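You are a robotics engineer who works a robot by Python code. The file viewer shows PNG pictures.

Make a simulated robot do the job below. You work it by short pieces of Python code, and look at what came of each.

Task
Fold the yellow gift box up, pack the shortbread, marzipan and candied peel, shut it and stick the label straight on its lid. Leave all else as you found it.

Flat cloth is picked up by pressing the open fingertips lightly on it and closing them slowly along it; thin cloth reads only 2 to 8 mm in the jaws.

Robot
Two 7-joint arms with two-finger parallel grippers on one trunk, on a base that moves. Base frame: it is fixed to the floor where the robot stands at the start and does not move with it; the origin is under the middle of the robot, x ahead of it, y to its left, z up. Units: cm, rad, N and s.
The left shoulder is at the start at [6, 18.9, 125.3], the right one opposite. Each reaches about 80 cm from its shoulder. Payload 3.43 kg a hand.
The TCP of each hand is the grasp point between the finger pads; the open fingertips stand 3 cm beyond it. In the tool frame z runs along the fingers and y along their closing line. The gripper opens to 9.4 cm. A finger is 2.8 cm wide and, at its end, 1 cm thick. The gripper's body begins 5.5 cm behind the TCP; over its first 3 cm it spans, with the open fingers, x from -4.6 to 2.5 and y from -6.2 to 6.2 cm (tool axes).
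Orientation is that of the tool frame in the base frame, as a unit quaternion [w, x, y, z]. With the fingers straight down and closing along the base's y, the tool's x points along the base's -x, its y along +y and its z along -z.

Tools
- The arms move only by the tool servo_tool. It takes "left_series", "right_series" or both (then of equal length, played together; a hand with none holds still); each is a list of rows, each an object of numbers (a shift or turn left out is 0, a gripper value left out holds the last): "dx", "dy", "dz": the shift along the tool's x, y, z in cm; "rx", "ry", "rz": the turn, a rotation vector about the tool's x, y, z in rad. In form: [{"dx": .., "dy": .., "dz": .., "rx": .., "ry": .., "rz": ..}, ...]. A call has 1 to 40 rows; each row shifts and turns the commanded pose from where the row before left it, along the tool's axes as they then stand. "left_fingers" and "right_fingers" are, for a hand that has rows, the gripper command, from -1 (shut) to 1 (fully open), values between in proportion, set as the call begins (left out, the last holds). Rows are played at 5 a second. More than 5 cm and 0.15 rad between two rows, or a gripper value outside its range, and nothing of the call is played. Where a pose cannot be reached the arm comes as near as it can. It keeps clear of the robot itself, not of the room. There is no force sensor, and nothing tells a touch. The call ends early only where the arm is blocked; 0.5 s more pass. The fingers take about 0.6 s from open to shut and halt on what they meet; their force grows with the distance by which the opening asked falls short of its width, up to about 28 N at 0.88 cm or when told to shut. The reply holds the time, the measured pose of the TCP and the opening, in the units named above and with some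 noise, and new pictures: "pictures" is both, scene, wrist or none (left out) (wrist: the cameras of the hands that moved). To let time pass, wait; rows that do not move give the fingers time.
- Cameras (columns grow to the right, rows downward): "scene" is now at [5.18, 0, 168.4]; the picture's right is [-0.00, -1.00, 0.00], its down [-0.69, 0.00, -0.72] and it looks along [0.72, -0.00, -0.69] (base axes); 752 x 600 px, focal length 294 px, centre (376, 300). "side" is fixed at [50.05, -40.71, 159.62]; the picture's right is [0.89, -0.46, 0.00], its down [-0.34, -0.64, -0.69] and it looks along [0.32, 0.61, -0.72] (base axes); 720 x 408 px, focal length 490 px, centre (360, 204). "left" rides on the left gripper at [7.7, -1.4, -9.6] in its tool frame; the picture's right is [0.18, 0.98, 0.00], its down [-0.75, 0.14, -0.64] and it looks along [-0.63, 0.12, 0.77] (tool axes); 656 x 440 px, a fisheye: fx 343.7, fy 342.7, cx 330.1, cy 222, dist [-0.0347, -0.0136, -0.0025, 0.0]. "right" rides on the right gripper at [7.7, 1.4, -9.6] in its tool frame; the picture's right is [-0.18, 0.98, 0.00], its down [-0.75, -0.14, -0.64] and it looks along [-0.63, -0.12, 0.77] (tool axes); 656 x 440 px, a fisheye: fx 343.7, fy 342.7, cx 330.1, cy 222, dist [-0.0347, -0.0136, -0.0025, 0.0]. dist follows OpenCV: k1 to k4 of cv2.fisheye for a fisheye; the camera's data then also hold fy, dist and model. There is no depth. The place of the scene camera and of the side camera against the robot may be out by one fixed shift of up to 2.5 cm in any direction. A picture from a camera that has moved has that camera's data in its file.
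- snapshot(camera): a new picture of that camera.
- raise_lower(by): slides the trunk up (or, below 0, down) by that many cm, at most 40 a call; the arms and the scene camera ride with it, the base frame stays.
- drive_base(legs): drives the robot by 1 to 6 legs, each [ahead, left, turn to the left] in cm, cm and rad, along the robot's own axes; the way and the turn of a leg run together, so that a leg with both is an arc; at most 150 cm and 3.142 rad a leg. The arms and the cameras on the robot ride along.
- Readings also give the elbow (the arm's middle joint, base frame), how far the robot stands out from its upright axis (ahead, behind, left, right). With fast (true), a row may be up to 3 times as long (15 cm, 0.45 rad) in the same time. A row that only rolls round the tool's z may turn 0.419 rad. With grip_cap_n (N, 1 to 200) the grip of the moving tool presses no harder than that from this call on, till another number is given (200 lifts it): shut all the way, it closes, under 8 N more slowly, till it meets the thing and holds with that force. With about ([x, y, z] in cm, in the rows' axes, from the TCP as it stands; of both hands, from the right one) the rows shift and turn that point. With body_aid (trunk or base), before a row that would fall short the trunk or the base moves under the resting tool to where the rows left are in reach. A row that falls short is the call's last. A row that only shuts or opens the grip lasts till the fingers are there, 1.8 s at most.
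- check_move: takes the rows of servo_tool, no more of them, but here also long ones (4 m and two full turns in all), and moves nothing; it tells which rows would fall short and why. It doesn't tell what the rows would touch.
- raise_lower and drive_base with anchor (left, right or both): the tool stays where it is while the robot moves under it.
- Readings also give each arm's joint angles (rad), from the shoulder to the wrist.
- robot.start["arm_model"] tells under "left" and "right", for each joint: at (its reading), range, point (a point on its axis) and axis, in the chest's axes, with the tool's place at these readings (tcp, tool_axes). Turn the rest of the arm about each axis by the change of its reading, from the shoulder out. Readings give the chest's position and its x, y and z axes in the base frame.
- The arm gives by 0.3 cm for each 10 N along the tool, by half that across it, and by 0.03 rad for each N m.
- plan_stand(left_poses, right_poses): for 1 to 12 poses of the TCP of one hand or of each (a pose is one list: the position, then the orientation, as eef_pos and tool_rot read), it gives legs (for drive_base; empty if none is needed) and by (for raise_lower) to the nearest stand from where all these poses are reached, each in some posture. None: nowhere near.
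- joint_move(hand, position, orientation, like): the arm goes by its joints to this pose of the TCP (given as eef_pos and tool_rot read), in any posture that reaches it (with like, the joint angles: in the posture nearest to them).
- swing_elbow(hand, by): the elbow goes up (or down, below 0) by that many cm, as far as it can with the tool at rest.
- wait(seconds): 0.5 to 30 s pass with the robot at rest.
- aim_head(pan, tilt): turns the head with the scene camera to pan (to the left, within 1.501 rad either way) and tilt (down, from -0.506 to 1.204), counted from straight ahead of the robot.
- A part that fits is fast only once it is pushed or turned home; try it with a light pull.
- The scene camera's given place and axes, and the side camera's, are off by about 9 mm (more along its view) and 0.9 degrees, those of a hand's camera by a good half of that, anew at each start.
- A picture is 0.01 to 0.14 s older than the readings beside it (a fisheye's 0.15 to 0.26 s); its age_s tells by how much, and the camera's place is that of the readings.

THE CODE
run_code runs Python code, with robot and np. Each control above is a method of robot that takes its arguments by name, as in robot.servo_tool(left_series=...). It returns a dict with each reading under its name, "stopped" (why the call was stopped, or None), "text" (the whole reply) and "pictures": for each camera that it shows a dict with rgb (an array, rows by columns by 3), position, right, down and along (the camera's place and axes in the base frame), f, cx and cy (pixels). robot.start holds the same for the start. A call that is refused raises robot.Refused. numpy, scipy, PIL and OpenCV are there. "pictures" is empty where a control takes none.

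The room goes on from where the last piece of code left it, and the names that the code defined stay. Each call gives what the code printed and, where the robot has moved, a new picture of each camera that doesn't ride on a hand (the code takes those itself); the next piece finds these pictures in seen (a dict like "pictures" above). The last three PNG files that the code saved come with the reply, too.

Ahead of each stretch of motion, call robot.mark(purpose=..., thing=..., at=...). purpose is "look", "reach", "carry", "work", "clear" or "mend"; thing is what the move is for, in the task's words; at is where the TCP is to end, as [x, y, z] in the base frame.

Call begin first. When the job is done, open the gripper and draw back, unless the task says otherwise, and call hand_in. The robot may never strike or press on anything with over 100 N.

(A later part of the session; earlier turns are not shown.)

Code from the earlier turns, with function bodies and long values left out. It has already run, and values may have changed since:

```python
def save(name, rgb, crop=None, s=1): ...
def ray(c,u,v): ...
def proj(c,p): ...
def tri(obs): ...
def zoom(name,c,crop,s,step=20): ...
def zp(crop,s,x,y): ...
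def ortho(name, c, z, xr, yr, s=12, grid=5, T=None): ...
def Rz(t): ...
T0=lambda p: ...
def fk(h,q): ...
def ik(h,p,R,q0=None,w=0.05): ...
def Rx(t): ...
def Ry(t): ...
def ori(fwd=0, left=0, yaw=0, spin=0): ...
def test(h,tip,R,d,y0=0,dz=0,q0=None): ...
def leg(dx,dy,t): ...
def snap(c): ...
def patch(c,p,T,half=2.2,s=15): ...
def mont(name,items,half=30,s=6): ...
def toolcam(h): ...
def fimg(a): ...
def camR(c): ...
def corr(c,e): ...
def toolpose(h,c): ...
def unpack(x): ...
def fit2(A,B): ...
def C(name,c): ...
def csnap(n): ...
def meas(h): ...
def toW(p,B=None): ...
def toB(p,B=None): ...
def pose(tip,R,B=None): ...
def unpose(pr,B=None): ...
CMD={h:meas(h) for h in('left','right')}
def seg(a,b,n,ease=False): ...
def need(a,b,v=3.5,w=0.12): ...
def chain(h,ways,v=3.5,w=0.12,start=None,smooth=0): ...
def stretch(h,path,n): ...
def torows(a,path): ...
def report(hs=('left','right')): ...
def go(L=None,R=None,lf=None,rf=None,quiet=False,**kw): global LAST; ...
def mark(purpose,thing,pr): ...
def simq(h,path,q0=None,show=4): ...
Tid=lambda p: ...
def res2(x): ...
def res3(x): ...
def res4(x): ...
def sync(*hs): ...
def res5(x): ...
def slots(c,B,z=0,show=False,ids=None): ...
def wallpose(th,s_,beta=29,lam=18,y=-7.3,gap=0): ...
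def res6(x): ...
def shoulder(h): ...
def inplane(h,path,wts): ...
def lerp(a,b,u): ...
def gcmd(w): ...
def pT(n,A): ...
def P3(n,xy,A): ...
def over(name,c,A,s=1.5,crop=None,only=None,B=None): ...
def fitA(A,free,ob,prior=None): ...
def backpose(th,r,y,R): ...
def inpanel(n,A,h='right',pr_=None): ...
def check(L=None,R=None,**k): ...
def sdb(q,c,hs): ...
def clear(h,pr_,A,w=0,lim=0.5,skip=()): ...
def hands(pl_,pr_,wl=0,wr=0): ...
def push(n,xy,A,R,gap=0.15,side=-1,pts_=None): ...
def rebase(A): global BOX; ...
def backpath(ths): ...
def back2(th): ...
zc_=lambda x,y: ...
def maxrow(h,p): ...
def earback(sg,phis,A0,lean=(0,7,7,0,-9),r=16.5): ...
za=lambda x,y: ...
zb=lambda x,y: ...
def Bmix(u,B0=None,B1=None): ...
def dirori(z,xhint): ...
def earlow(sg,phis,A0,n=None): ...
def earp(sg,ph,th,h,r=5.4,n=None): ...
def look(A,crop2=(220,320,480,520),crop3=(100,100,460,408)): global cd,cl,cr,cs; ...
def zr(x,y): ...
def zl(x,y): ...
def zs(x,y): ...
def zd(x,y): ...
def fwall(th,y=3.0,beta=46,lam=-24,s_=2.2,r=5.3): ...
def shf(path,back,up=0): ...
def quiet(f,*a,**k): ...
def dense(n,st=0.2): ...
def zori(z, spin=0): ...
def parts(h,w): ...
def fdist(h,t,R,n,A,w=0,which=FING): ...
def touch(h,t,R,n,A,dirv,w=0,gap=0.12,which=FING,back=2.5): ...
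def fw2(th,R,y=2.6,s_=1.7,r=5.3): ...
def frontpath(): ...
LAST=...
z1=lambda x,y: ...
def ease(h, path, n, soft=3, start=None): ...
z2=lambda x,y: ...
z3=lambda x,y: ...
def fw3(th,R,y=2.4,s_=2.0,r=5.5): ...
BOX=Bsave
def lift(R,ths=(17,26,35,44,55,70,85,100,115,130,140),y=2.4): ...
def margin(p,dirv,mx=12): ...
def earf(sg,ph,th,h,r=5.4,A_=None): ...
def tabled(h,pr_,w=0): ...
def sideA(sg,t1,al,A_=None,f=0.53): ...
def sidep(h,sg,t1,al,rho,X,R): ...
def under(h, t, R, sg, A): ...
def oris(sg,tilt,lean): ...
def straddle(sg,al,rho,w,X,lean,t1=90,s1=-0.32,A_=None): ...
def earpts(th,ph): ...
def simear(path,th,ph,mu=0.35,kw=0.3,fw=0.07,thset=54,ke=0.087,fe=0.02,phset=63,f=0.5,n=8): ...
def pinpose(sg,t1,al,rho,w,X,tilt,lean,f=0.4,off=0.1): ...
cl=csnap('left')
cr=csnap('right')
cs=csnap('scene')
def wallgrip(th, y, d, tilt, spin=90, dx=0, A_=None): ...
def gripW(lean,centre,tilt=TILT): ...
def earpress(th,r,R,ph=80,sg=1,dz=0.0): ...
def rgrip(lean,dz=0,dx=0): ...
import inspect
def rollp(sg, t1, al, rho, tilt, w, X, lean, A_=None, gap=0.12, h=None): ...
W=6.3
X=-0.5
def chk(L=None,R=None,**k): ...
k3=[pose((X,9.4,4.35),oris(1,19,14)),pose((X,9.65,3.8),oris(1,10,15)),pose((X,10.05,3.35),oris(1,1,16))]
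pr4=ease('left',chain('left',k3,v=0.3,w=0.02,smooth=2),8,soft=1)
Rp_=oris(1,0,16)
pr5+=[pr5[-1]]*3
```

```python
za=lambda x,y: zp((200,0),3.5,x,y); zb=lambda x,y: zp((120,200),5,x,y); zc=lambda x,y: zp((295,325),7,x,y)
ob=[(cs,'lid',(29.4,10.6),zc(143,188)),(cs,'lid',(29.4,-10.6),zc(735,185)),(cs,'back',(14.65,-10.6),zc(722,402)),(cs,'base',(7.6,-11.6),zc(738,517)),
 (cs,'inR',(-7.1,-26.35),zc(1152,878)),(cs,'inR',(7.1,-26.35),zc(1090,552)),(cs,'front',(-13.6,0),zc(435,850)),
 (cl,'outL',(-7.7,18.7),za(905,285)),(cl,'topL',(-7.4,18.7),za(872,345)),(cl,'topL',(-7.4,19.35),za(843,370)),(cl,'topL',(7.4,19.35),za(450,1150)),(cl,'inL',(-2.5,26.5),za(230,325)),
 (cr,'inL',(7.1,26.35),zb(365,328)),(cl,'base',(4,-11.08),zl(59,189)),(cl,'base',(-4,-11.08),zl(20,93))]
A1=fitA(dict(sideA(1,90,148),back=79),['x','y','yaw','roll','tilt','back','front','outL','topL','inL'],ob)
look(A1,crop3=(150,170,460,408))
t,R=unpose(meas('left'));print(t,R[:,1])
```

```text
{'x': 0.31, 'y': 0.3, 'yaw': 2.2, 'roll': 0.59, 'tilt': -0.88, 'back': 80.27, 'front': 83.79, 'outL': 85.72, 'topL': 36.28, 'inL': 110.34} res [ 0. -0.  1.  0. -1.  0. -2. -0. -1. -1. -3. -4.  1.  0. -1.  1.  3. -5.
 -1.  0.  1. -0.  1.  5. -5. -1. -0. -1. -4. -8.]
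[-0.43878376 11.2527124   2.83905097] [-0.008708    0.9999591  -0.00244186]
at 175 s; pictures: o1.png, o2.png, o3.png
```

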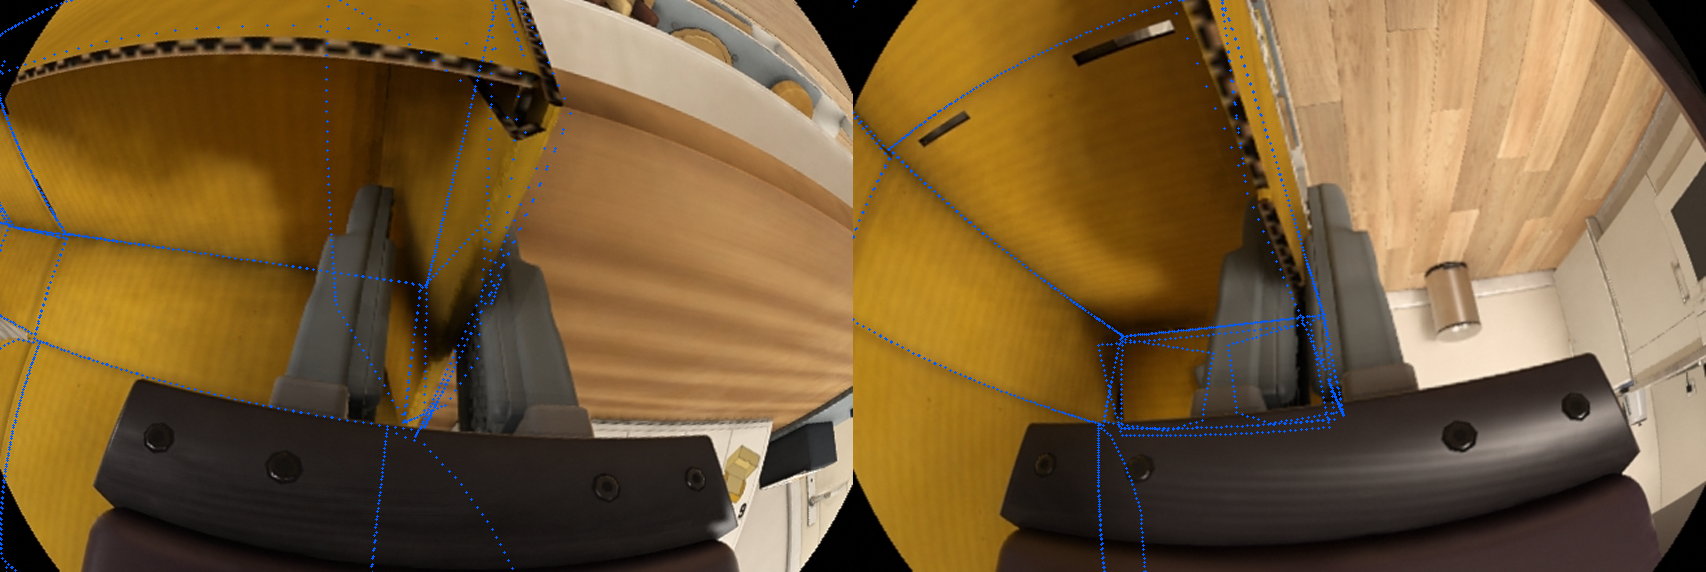

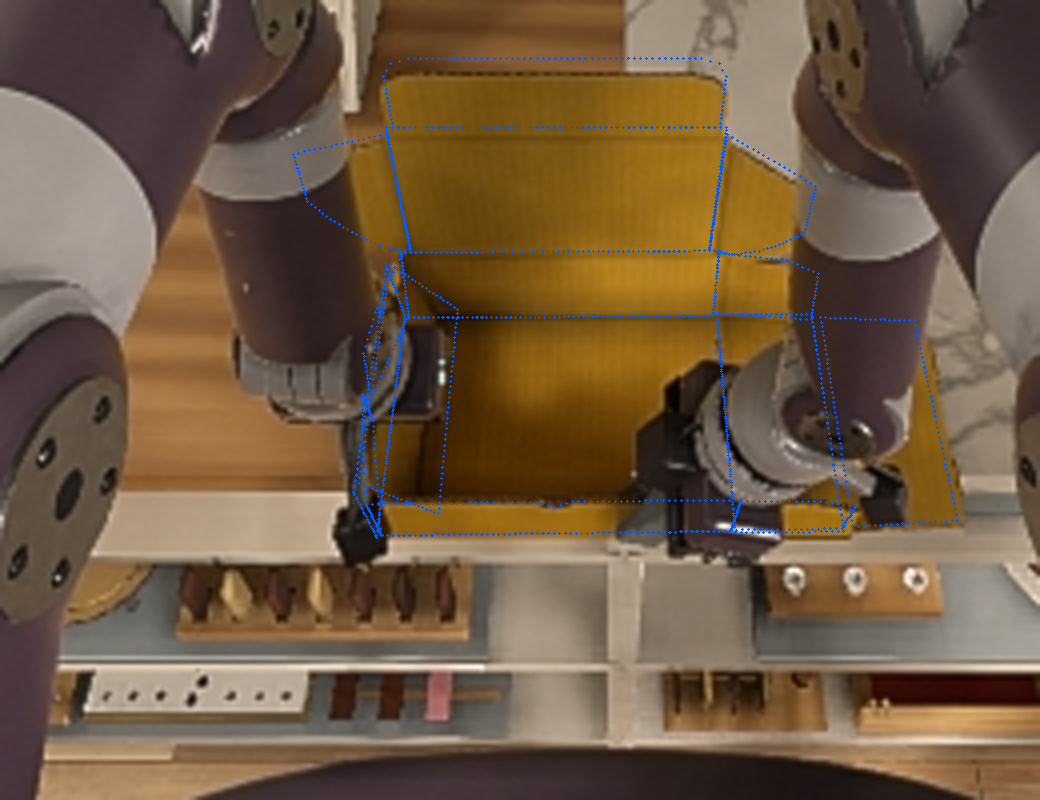

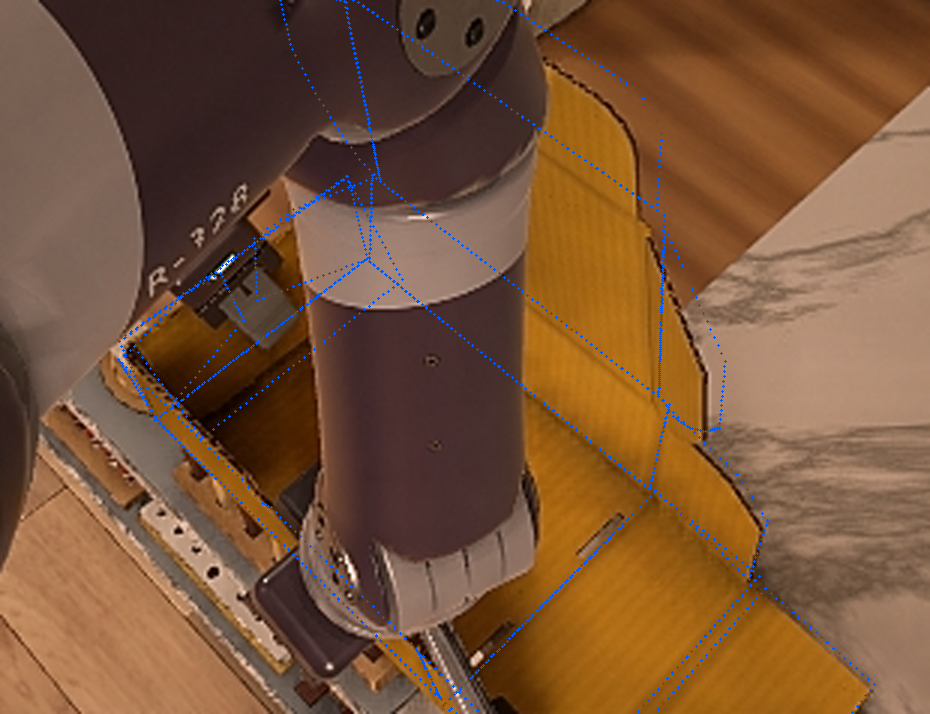

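```python
r=robot.snapshot(camera='left');print(r['text']);print(r.keys())
c=csnap('left');save('a.png',c['rgb'],(200,0,520,350),3.5);c2=csnap('right');save('b.png',c2['rgb'],(120,200,340,350),5);c3=csnap('side');save('c.png',c3['rgb'],(170,200,280,330),8)
```

```text
taken
dict_keys(['stopped', 'text', 'taken', 'pictures'])
at 175 s; pictures: a.png, b.png, c.png
```

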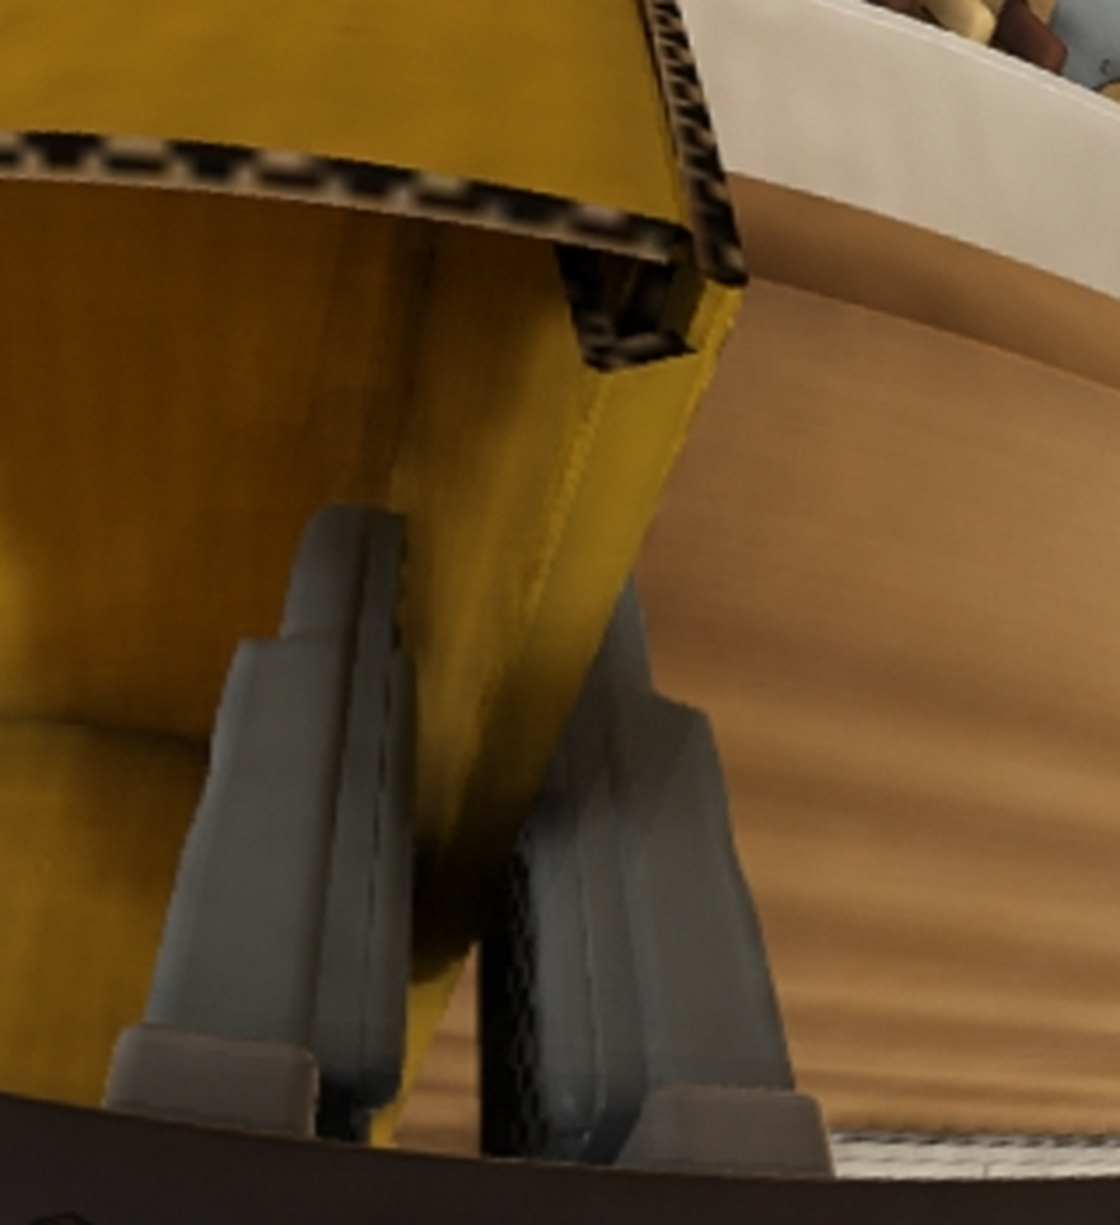

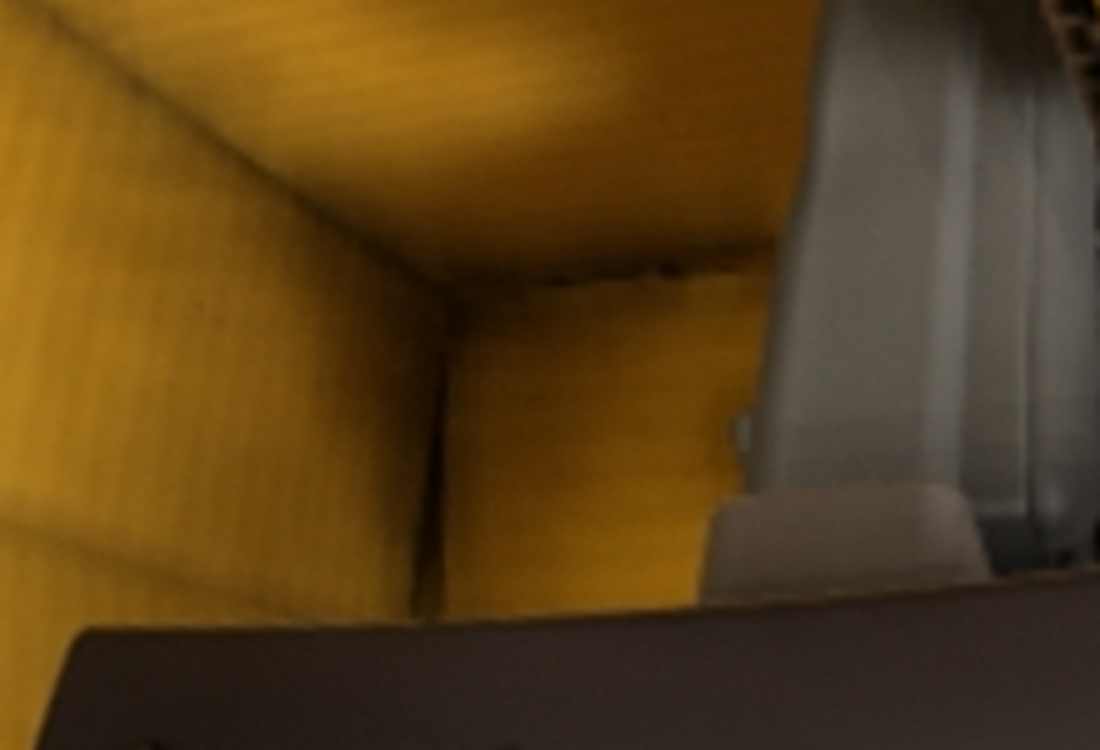

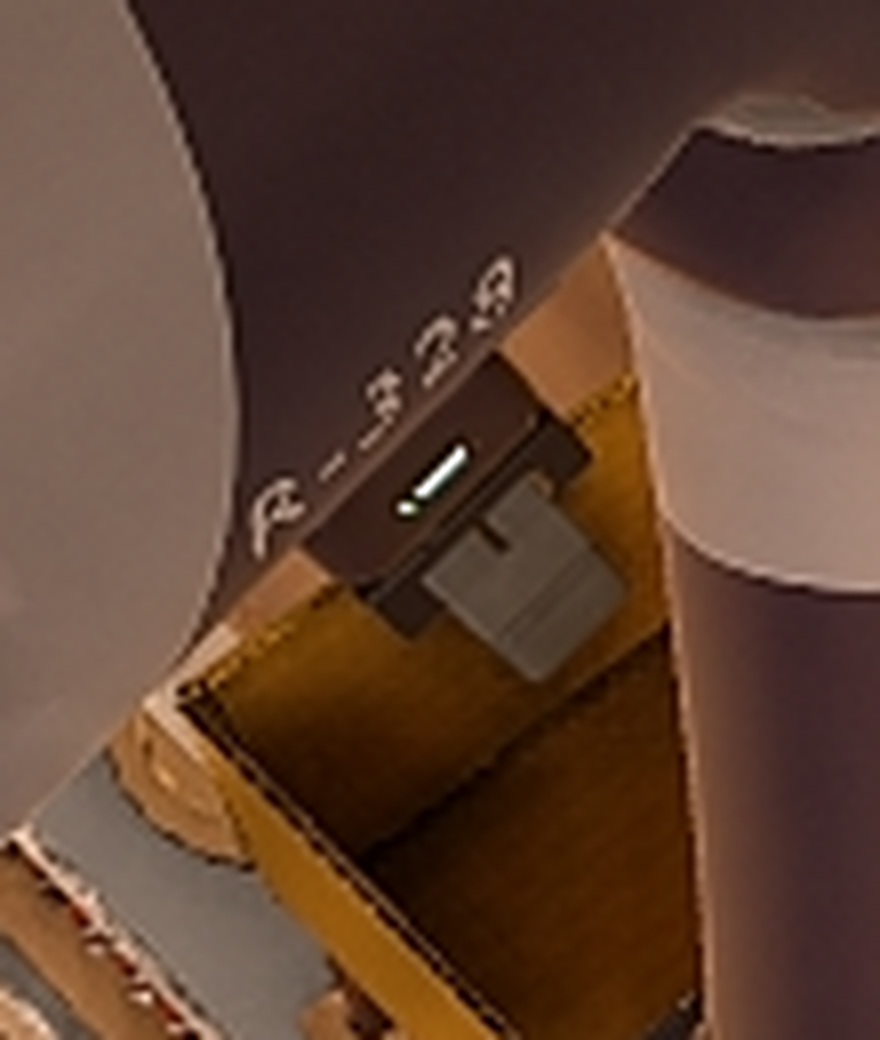

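```python
LAST=robot.wait(seconds=1.0);print(LAST['text']);report()
c=csnap('left');save('a.png',c['rgb'],(200,0,520,350),3.5);c2=csnap('right');save('b.png',c2['rgb'],(120,200,340,350),5)
```

```text
clock: 176.4
left_eef_pos: [53.33, 10.03, 94.24]
left_tool_rot: [0.141, -0.161, 0.977, 0.023]
left_opening: 1.26
left_joint angles: [-0.176, 0.719, 0.572, 1.955, 0.124, -0.393, 0.045]
left_elbow: [47.1, 8.04, 141.15]
right_eef_pos: [52.52, -8.91, 94.4]
right_tool_rot: [-0.136, 0.793, -0.567, -0.176]
right_opening: 0.71
right_joint angles: [-0.244, 0.672, 0.717, 1.88, -1.052, -0.501, -0.295]
right_elbow: [54.74, -17.64, 139.72]
trunk travel left (down, up): [-85.3, 13.7]
robot x, y, heading: [21.3, -16.0, 0.335]
stands out: [41.5, 26.2, 26.5, 26.8]
chest position: [21.37, -15.77, 128.08]
chest axes: [[0.9442, 0.3295, -0.0012], [-0.3295, 0.9442, -0.0005], [0.001, 0.0009, 1.0]]
head pan, tilt: [-0.002, 0.764]
left tip [-0.44 11.25  2.83] err [ 0.06 -0.1   0.13] rot [-0.  -0.5  0.5] open 1.26 q [-0.18  0.72  0.57  1.96  0.12 -0.39  0.04]
right tip [-7.92 -5.13  3.2 ] err [0.   0.05 0.07] rot [-0.3  0.1  0.3] open 0.71 q [-0.24  0.67  0.72  1.88 -1.05 -0.5  -0.3 ]
at 176 s; pictures: scene, side, a.png, b.png
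```

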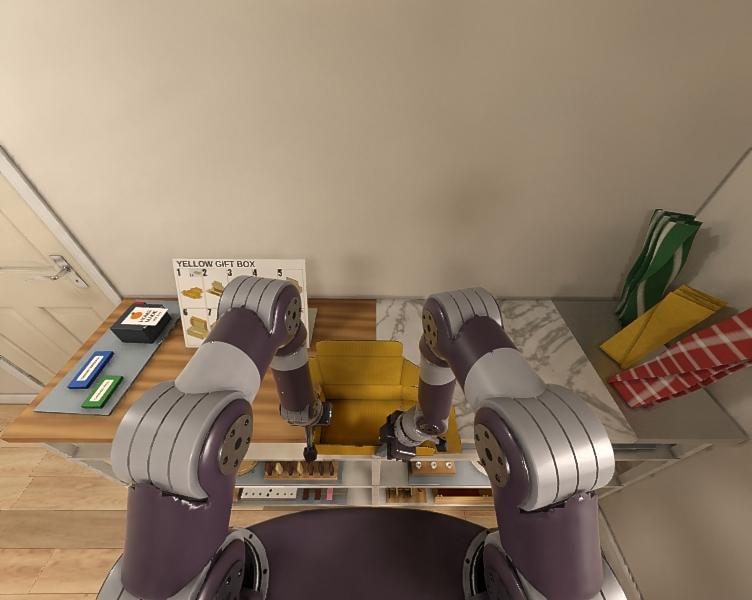

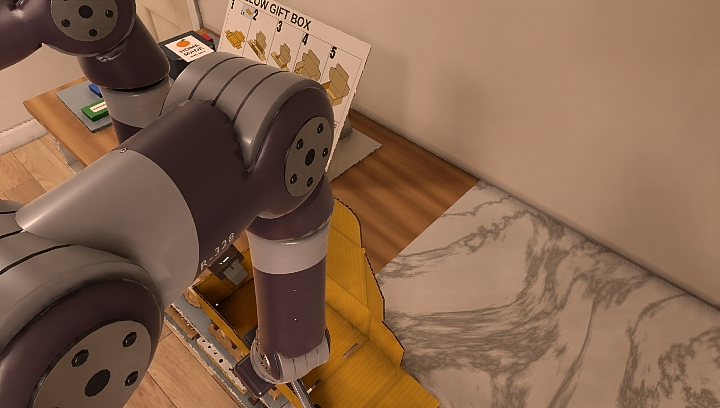

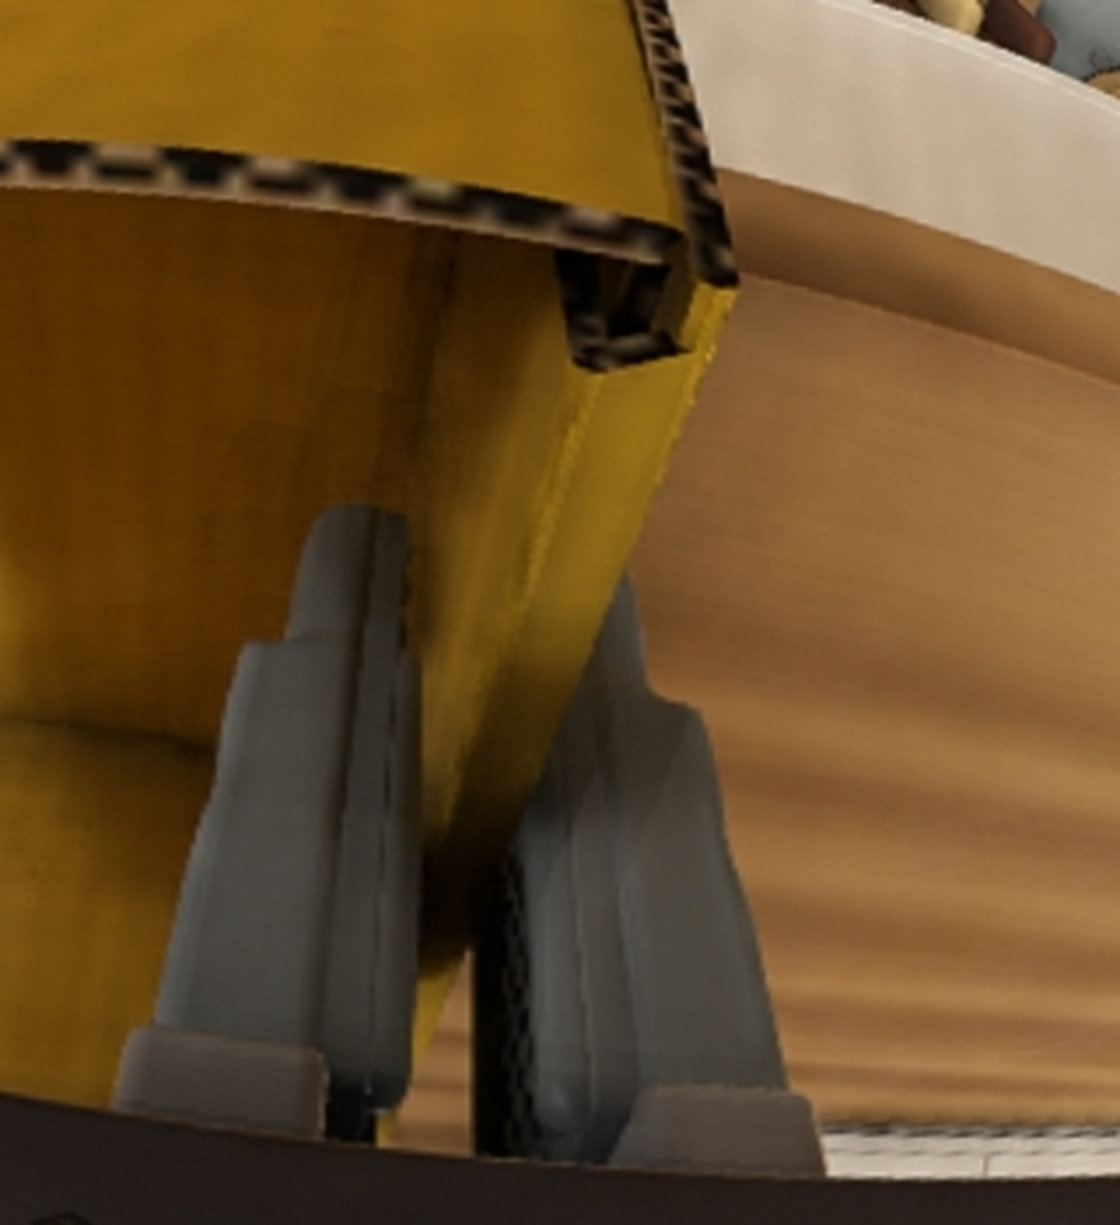

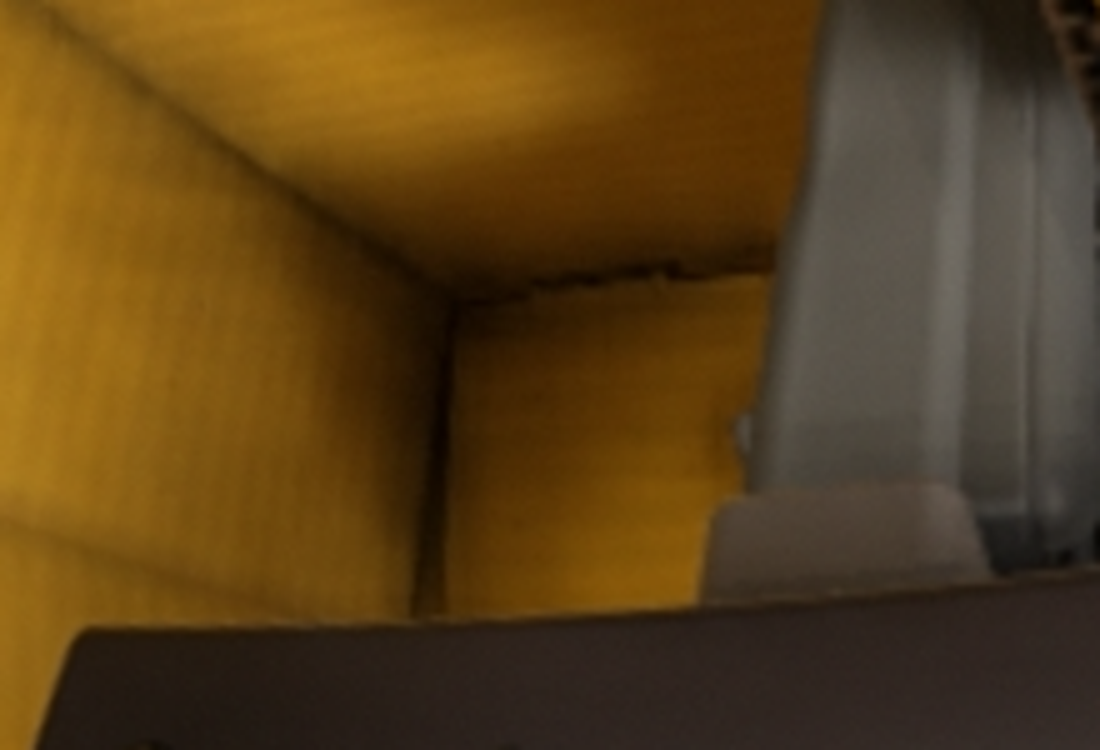

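```python
pr6=[pose((X,11.35,2.45),Rp_),pose((X,11.35,2.2),Rp_),pose((X,11.35,2.05),Rp_),pose((X,11.35,2.05),Rp_)]
mark('work','left side wall of the gift box',pr6[-1])
go(L=pr6,lf=-1,grip_cap_n=200);print(LAST['text'])
c=csnap('left');save('a.png',c['rgb'],(200,0,520,350),3.5);c2=csnap('right');save('b.png',c2['rgb'],(120,200,340,350),5);c3=csnap('side');save('c.png',c3['rgb'],(170,200,280,330),8)
```

```text
left tip [-0.41 11.39  2.96] err [0.09 0.04 0.91] rot [-0.  -0.6  0.4] open 1.25 q [-0.18  0.72  0.57  1.95  0.12 -0.39  0.04]
right tip [-7.94 -5.13  3.2 ] err [-0.02  0.05  0.07] rot [-0.3  0.   0.2] open 0.71 q [-0.24  0.68  0.71  1.88 -1.05 -0.5  -0.29]
clock: 177.2
left_eef_pos: [53.33, 10.03, 94.22]
left_tool_rot: [0.142, -0.16, 0.977, 0.022]
left_opening: 1.25
left_joint angles: [-0.175, 0.723, 0.572, 1.95, 0.12, -0.391, 0.045]
left_elbow: [47.17, 8.05, 141.06]
right_eef_pos: [52.5, -8.92, 94.39]
right_tool_rot: [-0.136, 0.793, -0.567, -0.175]
right_opening: 0.71
right_joint angles: [-0.244, 0.675, 0.714, 1.878, -1.054, -0.499, -0.293]
right_elbow: [54.93, -17.33, 139.99]
left joints allow a turn about the tool's z of: [2.967, -2.967]
trunk travel left (down, up): [-85.3, 13.7]
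robot x, y, heading: [21.3, -15.99, 0.335]
stands out: [41.5, 26.2, 26.5, 26.8]
chest position: [21.29, -15.98, 128.04]
chest axes: [[0.9441, 0.3296, -0.0002], [-0.3296, 0.9441, -0.0004], [0.0, 0.0005, 1.0]]
head pan, tilt: [-0.002, 0.764]
at 177 s; pictures: scene, side, a.png, b.png, c.png
```

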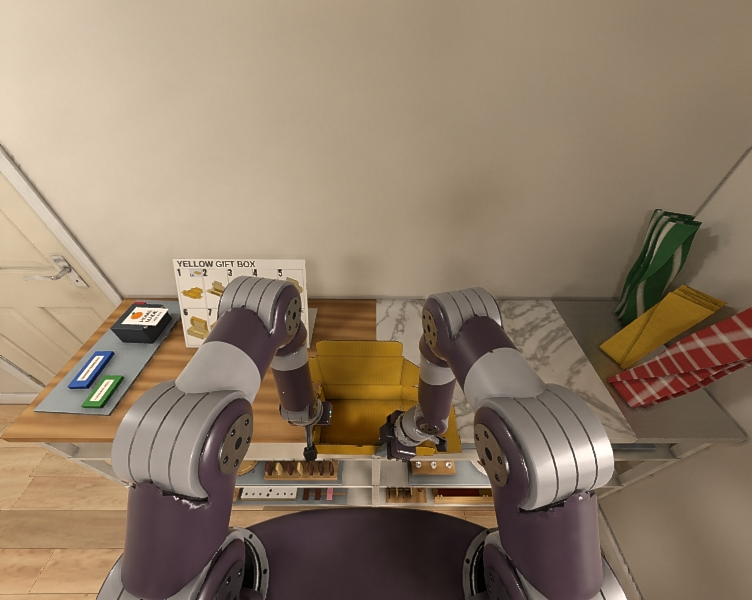

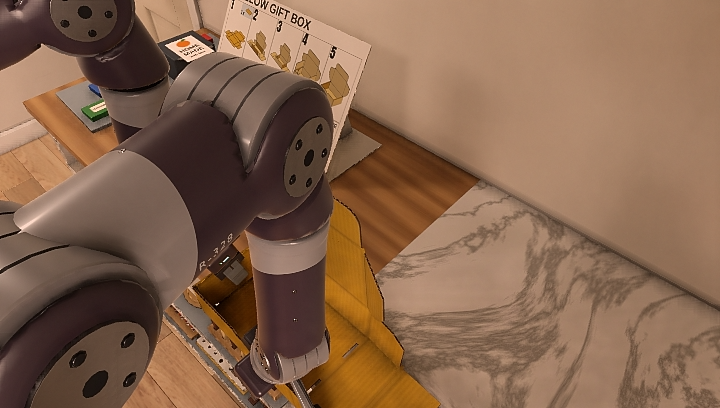

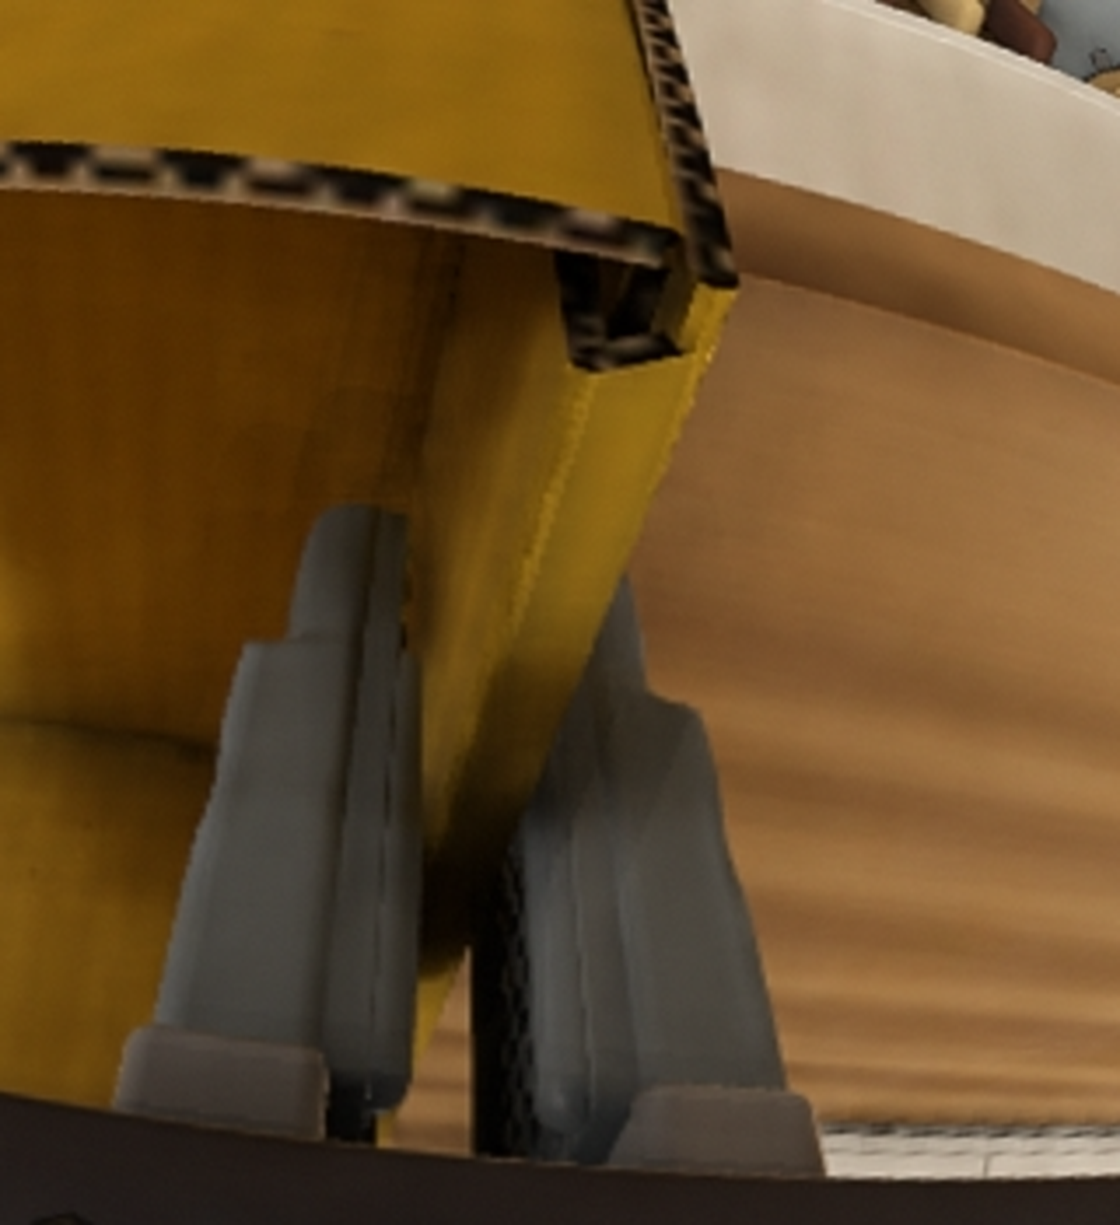

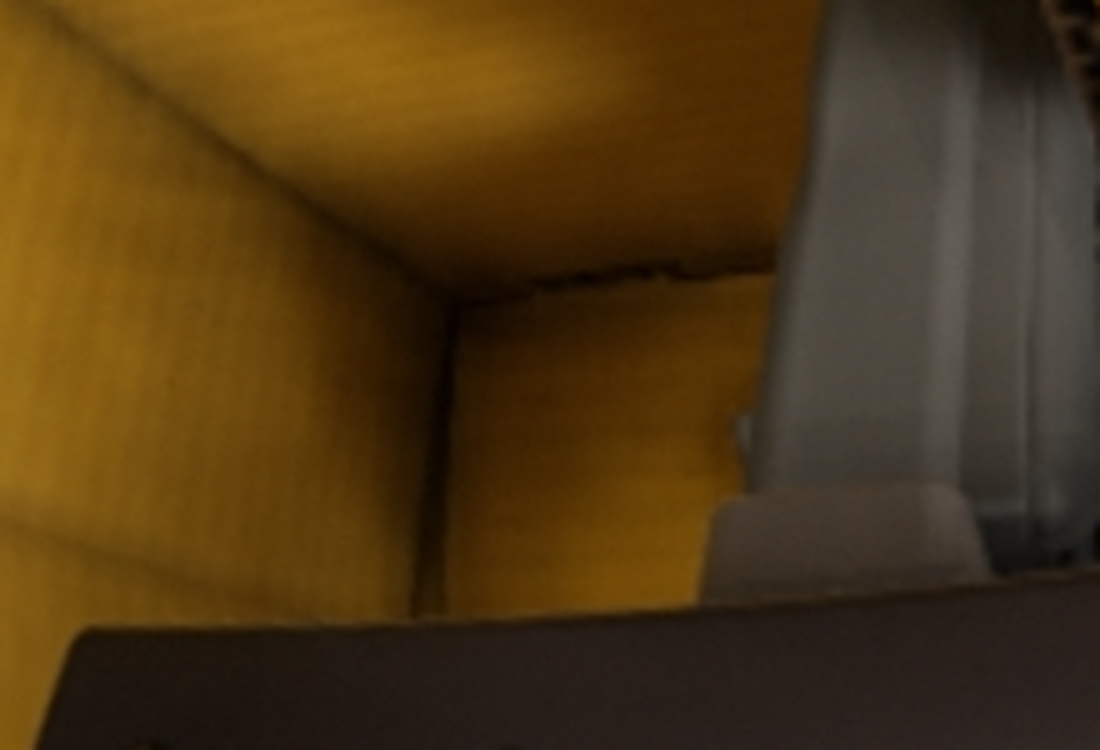

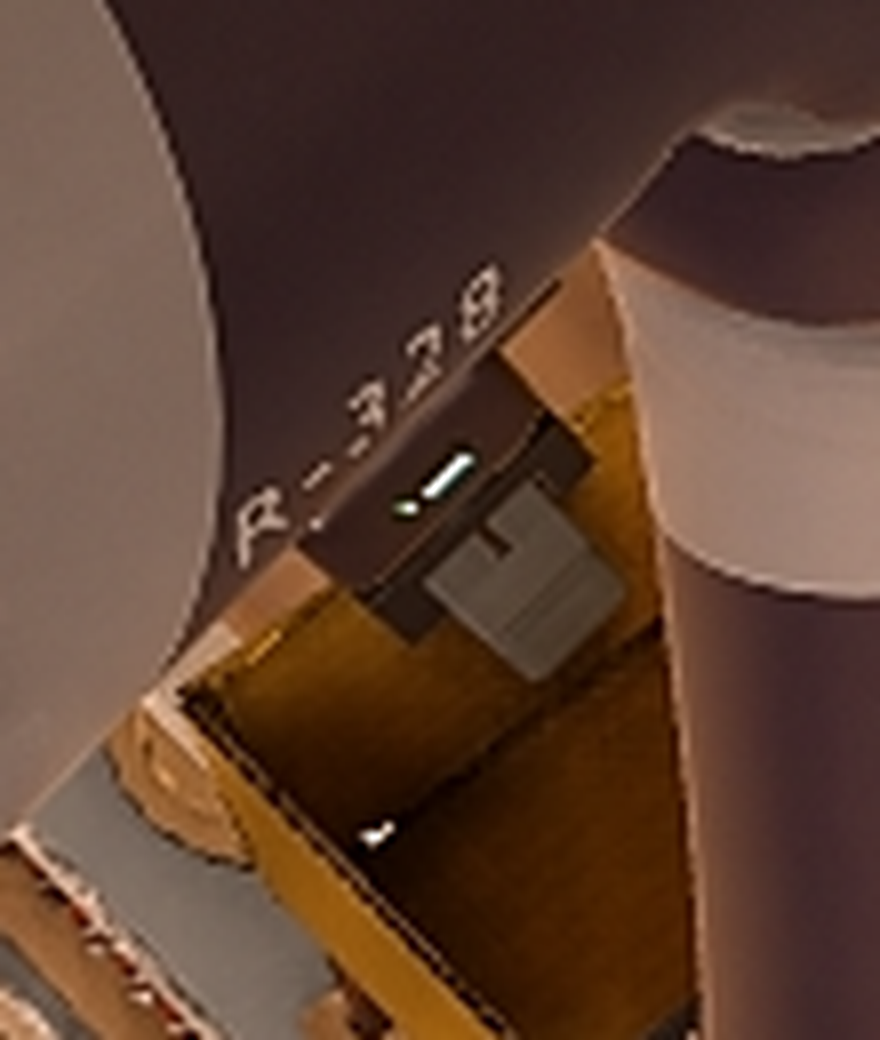

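```python
def onx(c,uv,x,B=None):
    B=B or BOX;o=toB(c['position'],B);d=ray(c,uv)@Rz(B['t']);return o+d*(x-o[0])/d[0]
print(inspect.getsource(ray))
cl=csnap('left');save('a.png',cl['rgb'],(335,45,425,135),12)
for nm,xy in dict(inner_top=(593,372),outer_top=(688,352),inner_face_top=(570,355),inner_face_low=(556,255),outwall_top_out=(737,287),outwall_top_in=(700,285),front_top_out=(680,232),front_top_in=(665,262)).items():
    print(nm,[onx(cl,za(*xy),x).round(2) for x in(-7.4,-7.7)])
```

```text
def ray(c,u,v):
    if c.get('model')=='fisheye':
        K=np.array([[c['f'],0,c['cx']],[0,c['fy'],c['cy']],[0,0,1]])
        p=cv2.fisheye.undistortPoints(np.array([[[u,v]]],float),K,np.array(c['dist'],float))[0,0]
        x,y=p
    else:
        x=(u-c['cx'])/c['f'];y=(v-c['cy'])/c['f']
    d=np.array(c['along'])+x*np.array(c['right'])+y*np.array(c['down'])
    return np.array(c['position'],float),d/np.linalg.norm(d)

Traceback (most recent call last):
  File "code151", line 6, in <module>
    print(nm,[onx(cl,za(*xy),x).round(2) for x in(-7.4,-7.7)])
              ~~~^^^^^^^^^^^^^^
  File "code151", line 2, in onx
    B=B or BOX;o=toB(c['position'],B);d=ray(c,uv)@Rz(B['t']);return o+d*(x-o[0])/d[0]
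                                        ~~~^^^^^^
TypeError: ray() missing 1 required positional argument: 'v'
at 177 s; pictures: a.png
```

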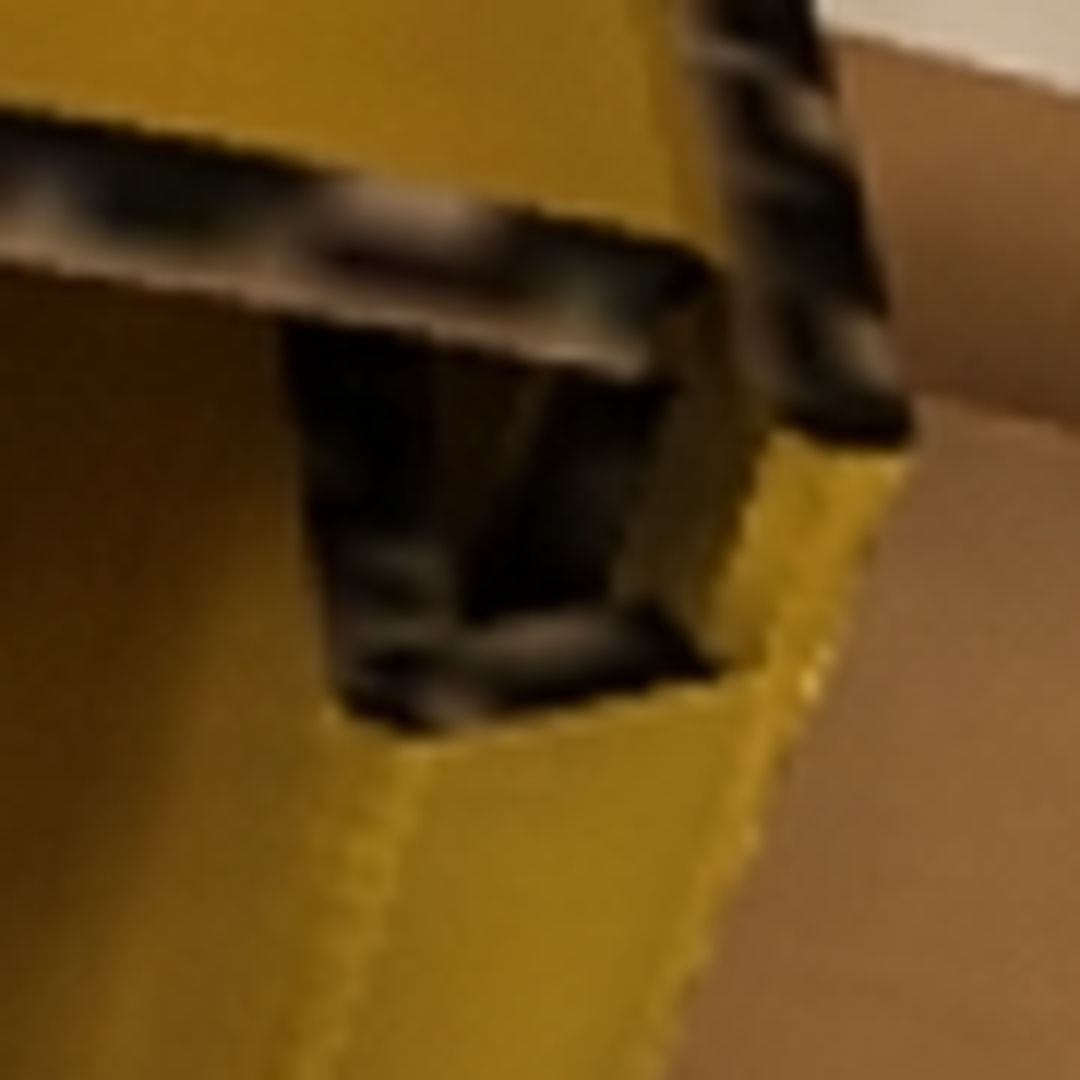

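```python
def onx(c,uv,x,B=None):
    B=B or BOX;o,d=ray(c,*uv);o=toB(o,B);d=d@Rz(B['t']);return o+d*(x-o[0])/d[0]
ze=lambda x,y: zp((335,45),12,x,y)
for nm,xy in dict(inner_top=(425,745),outer_top=(725,672),strip_under_in=(462,630),strip_under_out=(650,600),inner_face_top=(335,705),inner_face_low=(283,320),outwall_top_out=(912,445),outwall_top_in=(778,425),outwall_low_out=(810,0),front_top_out=(700,255),front_top_in=(645,378)).items():
    print(nm,[onx(cl,ze(*xy),x).round(2) for x in(-7.3,-7.6,-7.8)])
```

```text
inner_top [array([-7.3 , 11.11,  7.42]), array([-7.6 , 11.02,  7.84]), array([-7.8 , 10.96,  8.11])]
outer_top [array([-7.3 , 11.58,  7.07]), array([-7.6 , 11.45,  7.52]), array([-7.8 , 11.36,  7.82])]
strip_under_in [array([-7.3 , 11.18,  7.11]), array([-7.6 , 11.08,  7.56]), array([-7.8 , 11.01,  7.85])]
strip_under_out [array([-7.3 , 11.48,  6.92]), array([-7.6 , 11.35,  7.38]), array([-7.8 , 11.27,  7.69])]
inner_face_top [array([-7.3 , 10.98,  7.36]), array([-7.6 , 10.9 ,  7.79]), array([-7.8 , 10.85,  8.07])]
inner_face_low [array([-7.3 , 10.92,  6.31]), array([-7.6 , 10.84,  6.83]), array([-7.8 , 10.79,  7.17])]
outwall_top_out [array([-7.3 , 11.98,  6.26]), array([-7.6 , 11.81,  6.78]), array([-7.8 , 11.7 ,  7.13])]
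outwall_top_in [array([-7.3 , 11.74,  6.3 ]), array([-7.6 , 11.6 ,  6.82]), array([-7.8 , 11.5 ,  7.16])]
outwall_low_out [array([-7.3 , 12.01,  4.52]), array([-7.6 , 11.84,  5.2 ]), array([-7.8 , 11.72,  5.65])]
front_top_out [array([-7.3 , 11.66,  5.76]), array([-7.6 , 11.52,  6.33]), array([-7.8 , 11.43,  6.71])]
front_top_in [array([-7.3 , 11.52,  6.25]), array([-7.6 , 11.39,  6.77]), array([-7.8 , 11.31,  7.12])]
at 177 s; pictures: none, as the robot has not moved
```

```python
pr7=[pose((X,11.35,z),Rp_) for z in(2.05,1.8,1.5,1.2,0.95,0.8,0.8)]
mark('work','left side wall of the gift box',pr7[-1])
go(L=pr7,lf=-1,grip_cap_n=14);print(LAST['text'][-400:]);print([k for k in LAST.keys()])
cl=csnap('left');save('a.png',cl['rgb'],(250,0,480,230),5);c2=csnap('right');save('b.png',c2['rgb'],(120,200,340,350),5);c3=csnap('side');save('c.png',c3['rgb'],(170,200,280,330),8)
```

```text
left tip [-0.42 11.29  1.44] err [ 0.08 -0.06  0.64] rot [ 0.1 -0.5  0.2] open 1.36 q [-0.18  0.77  0.58  1.91  0.12 -0.41  0.05]
right tip [-7.89 -5.13  3.31] err [0.03 0.05 0.17] rot [-0.   0.   0.2] open 0.71 q [-0.24  0.67  0.72  1.88 -1.05 -0.5  -0.29]
.499, -0.293]
right_elbow: [54.91, -17.67, 140.07]
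left joints allow a turn about the tool's z of: [2.967, -2.967]
trunk travel left (down, up): [-85.3, 13.7]
robot x, y, heading: [21.3, -16.0, 0.335]
stands out: [41.5, 26.2, 26.5, 26.8]
chest position: [21.32, -15.98, 128.01]
chest axes: [[0.9442, 0.3295, -0.0004], [-0.3295, 0.9442, -0.0004], [0.0003, 0.0005, 1.0]]
head pan, tilt: [-0.002, 0.764]
['stopped', 'text', 'clock', 'left_eef_pos', 'left_tool_rot', 'left_opening', 'left_joint angles', 'left_elbow', 'right_eef_pos', 'right_tool_rot', 'right_opening', 'right_joint angles', 'right_elbow', "left joints allow a turn about the tool's z of", 'trunk travel left (down, up)', 'robot x, y, heading', 'stands out', 'chest position', 'chest axes', 'head pan, tilt', 'pictures']
at 179 s; pictures: scene, side, a.png, b.png, c.png
```

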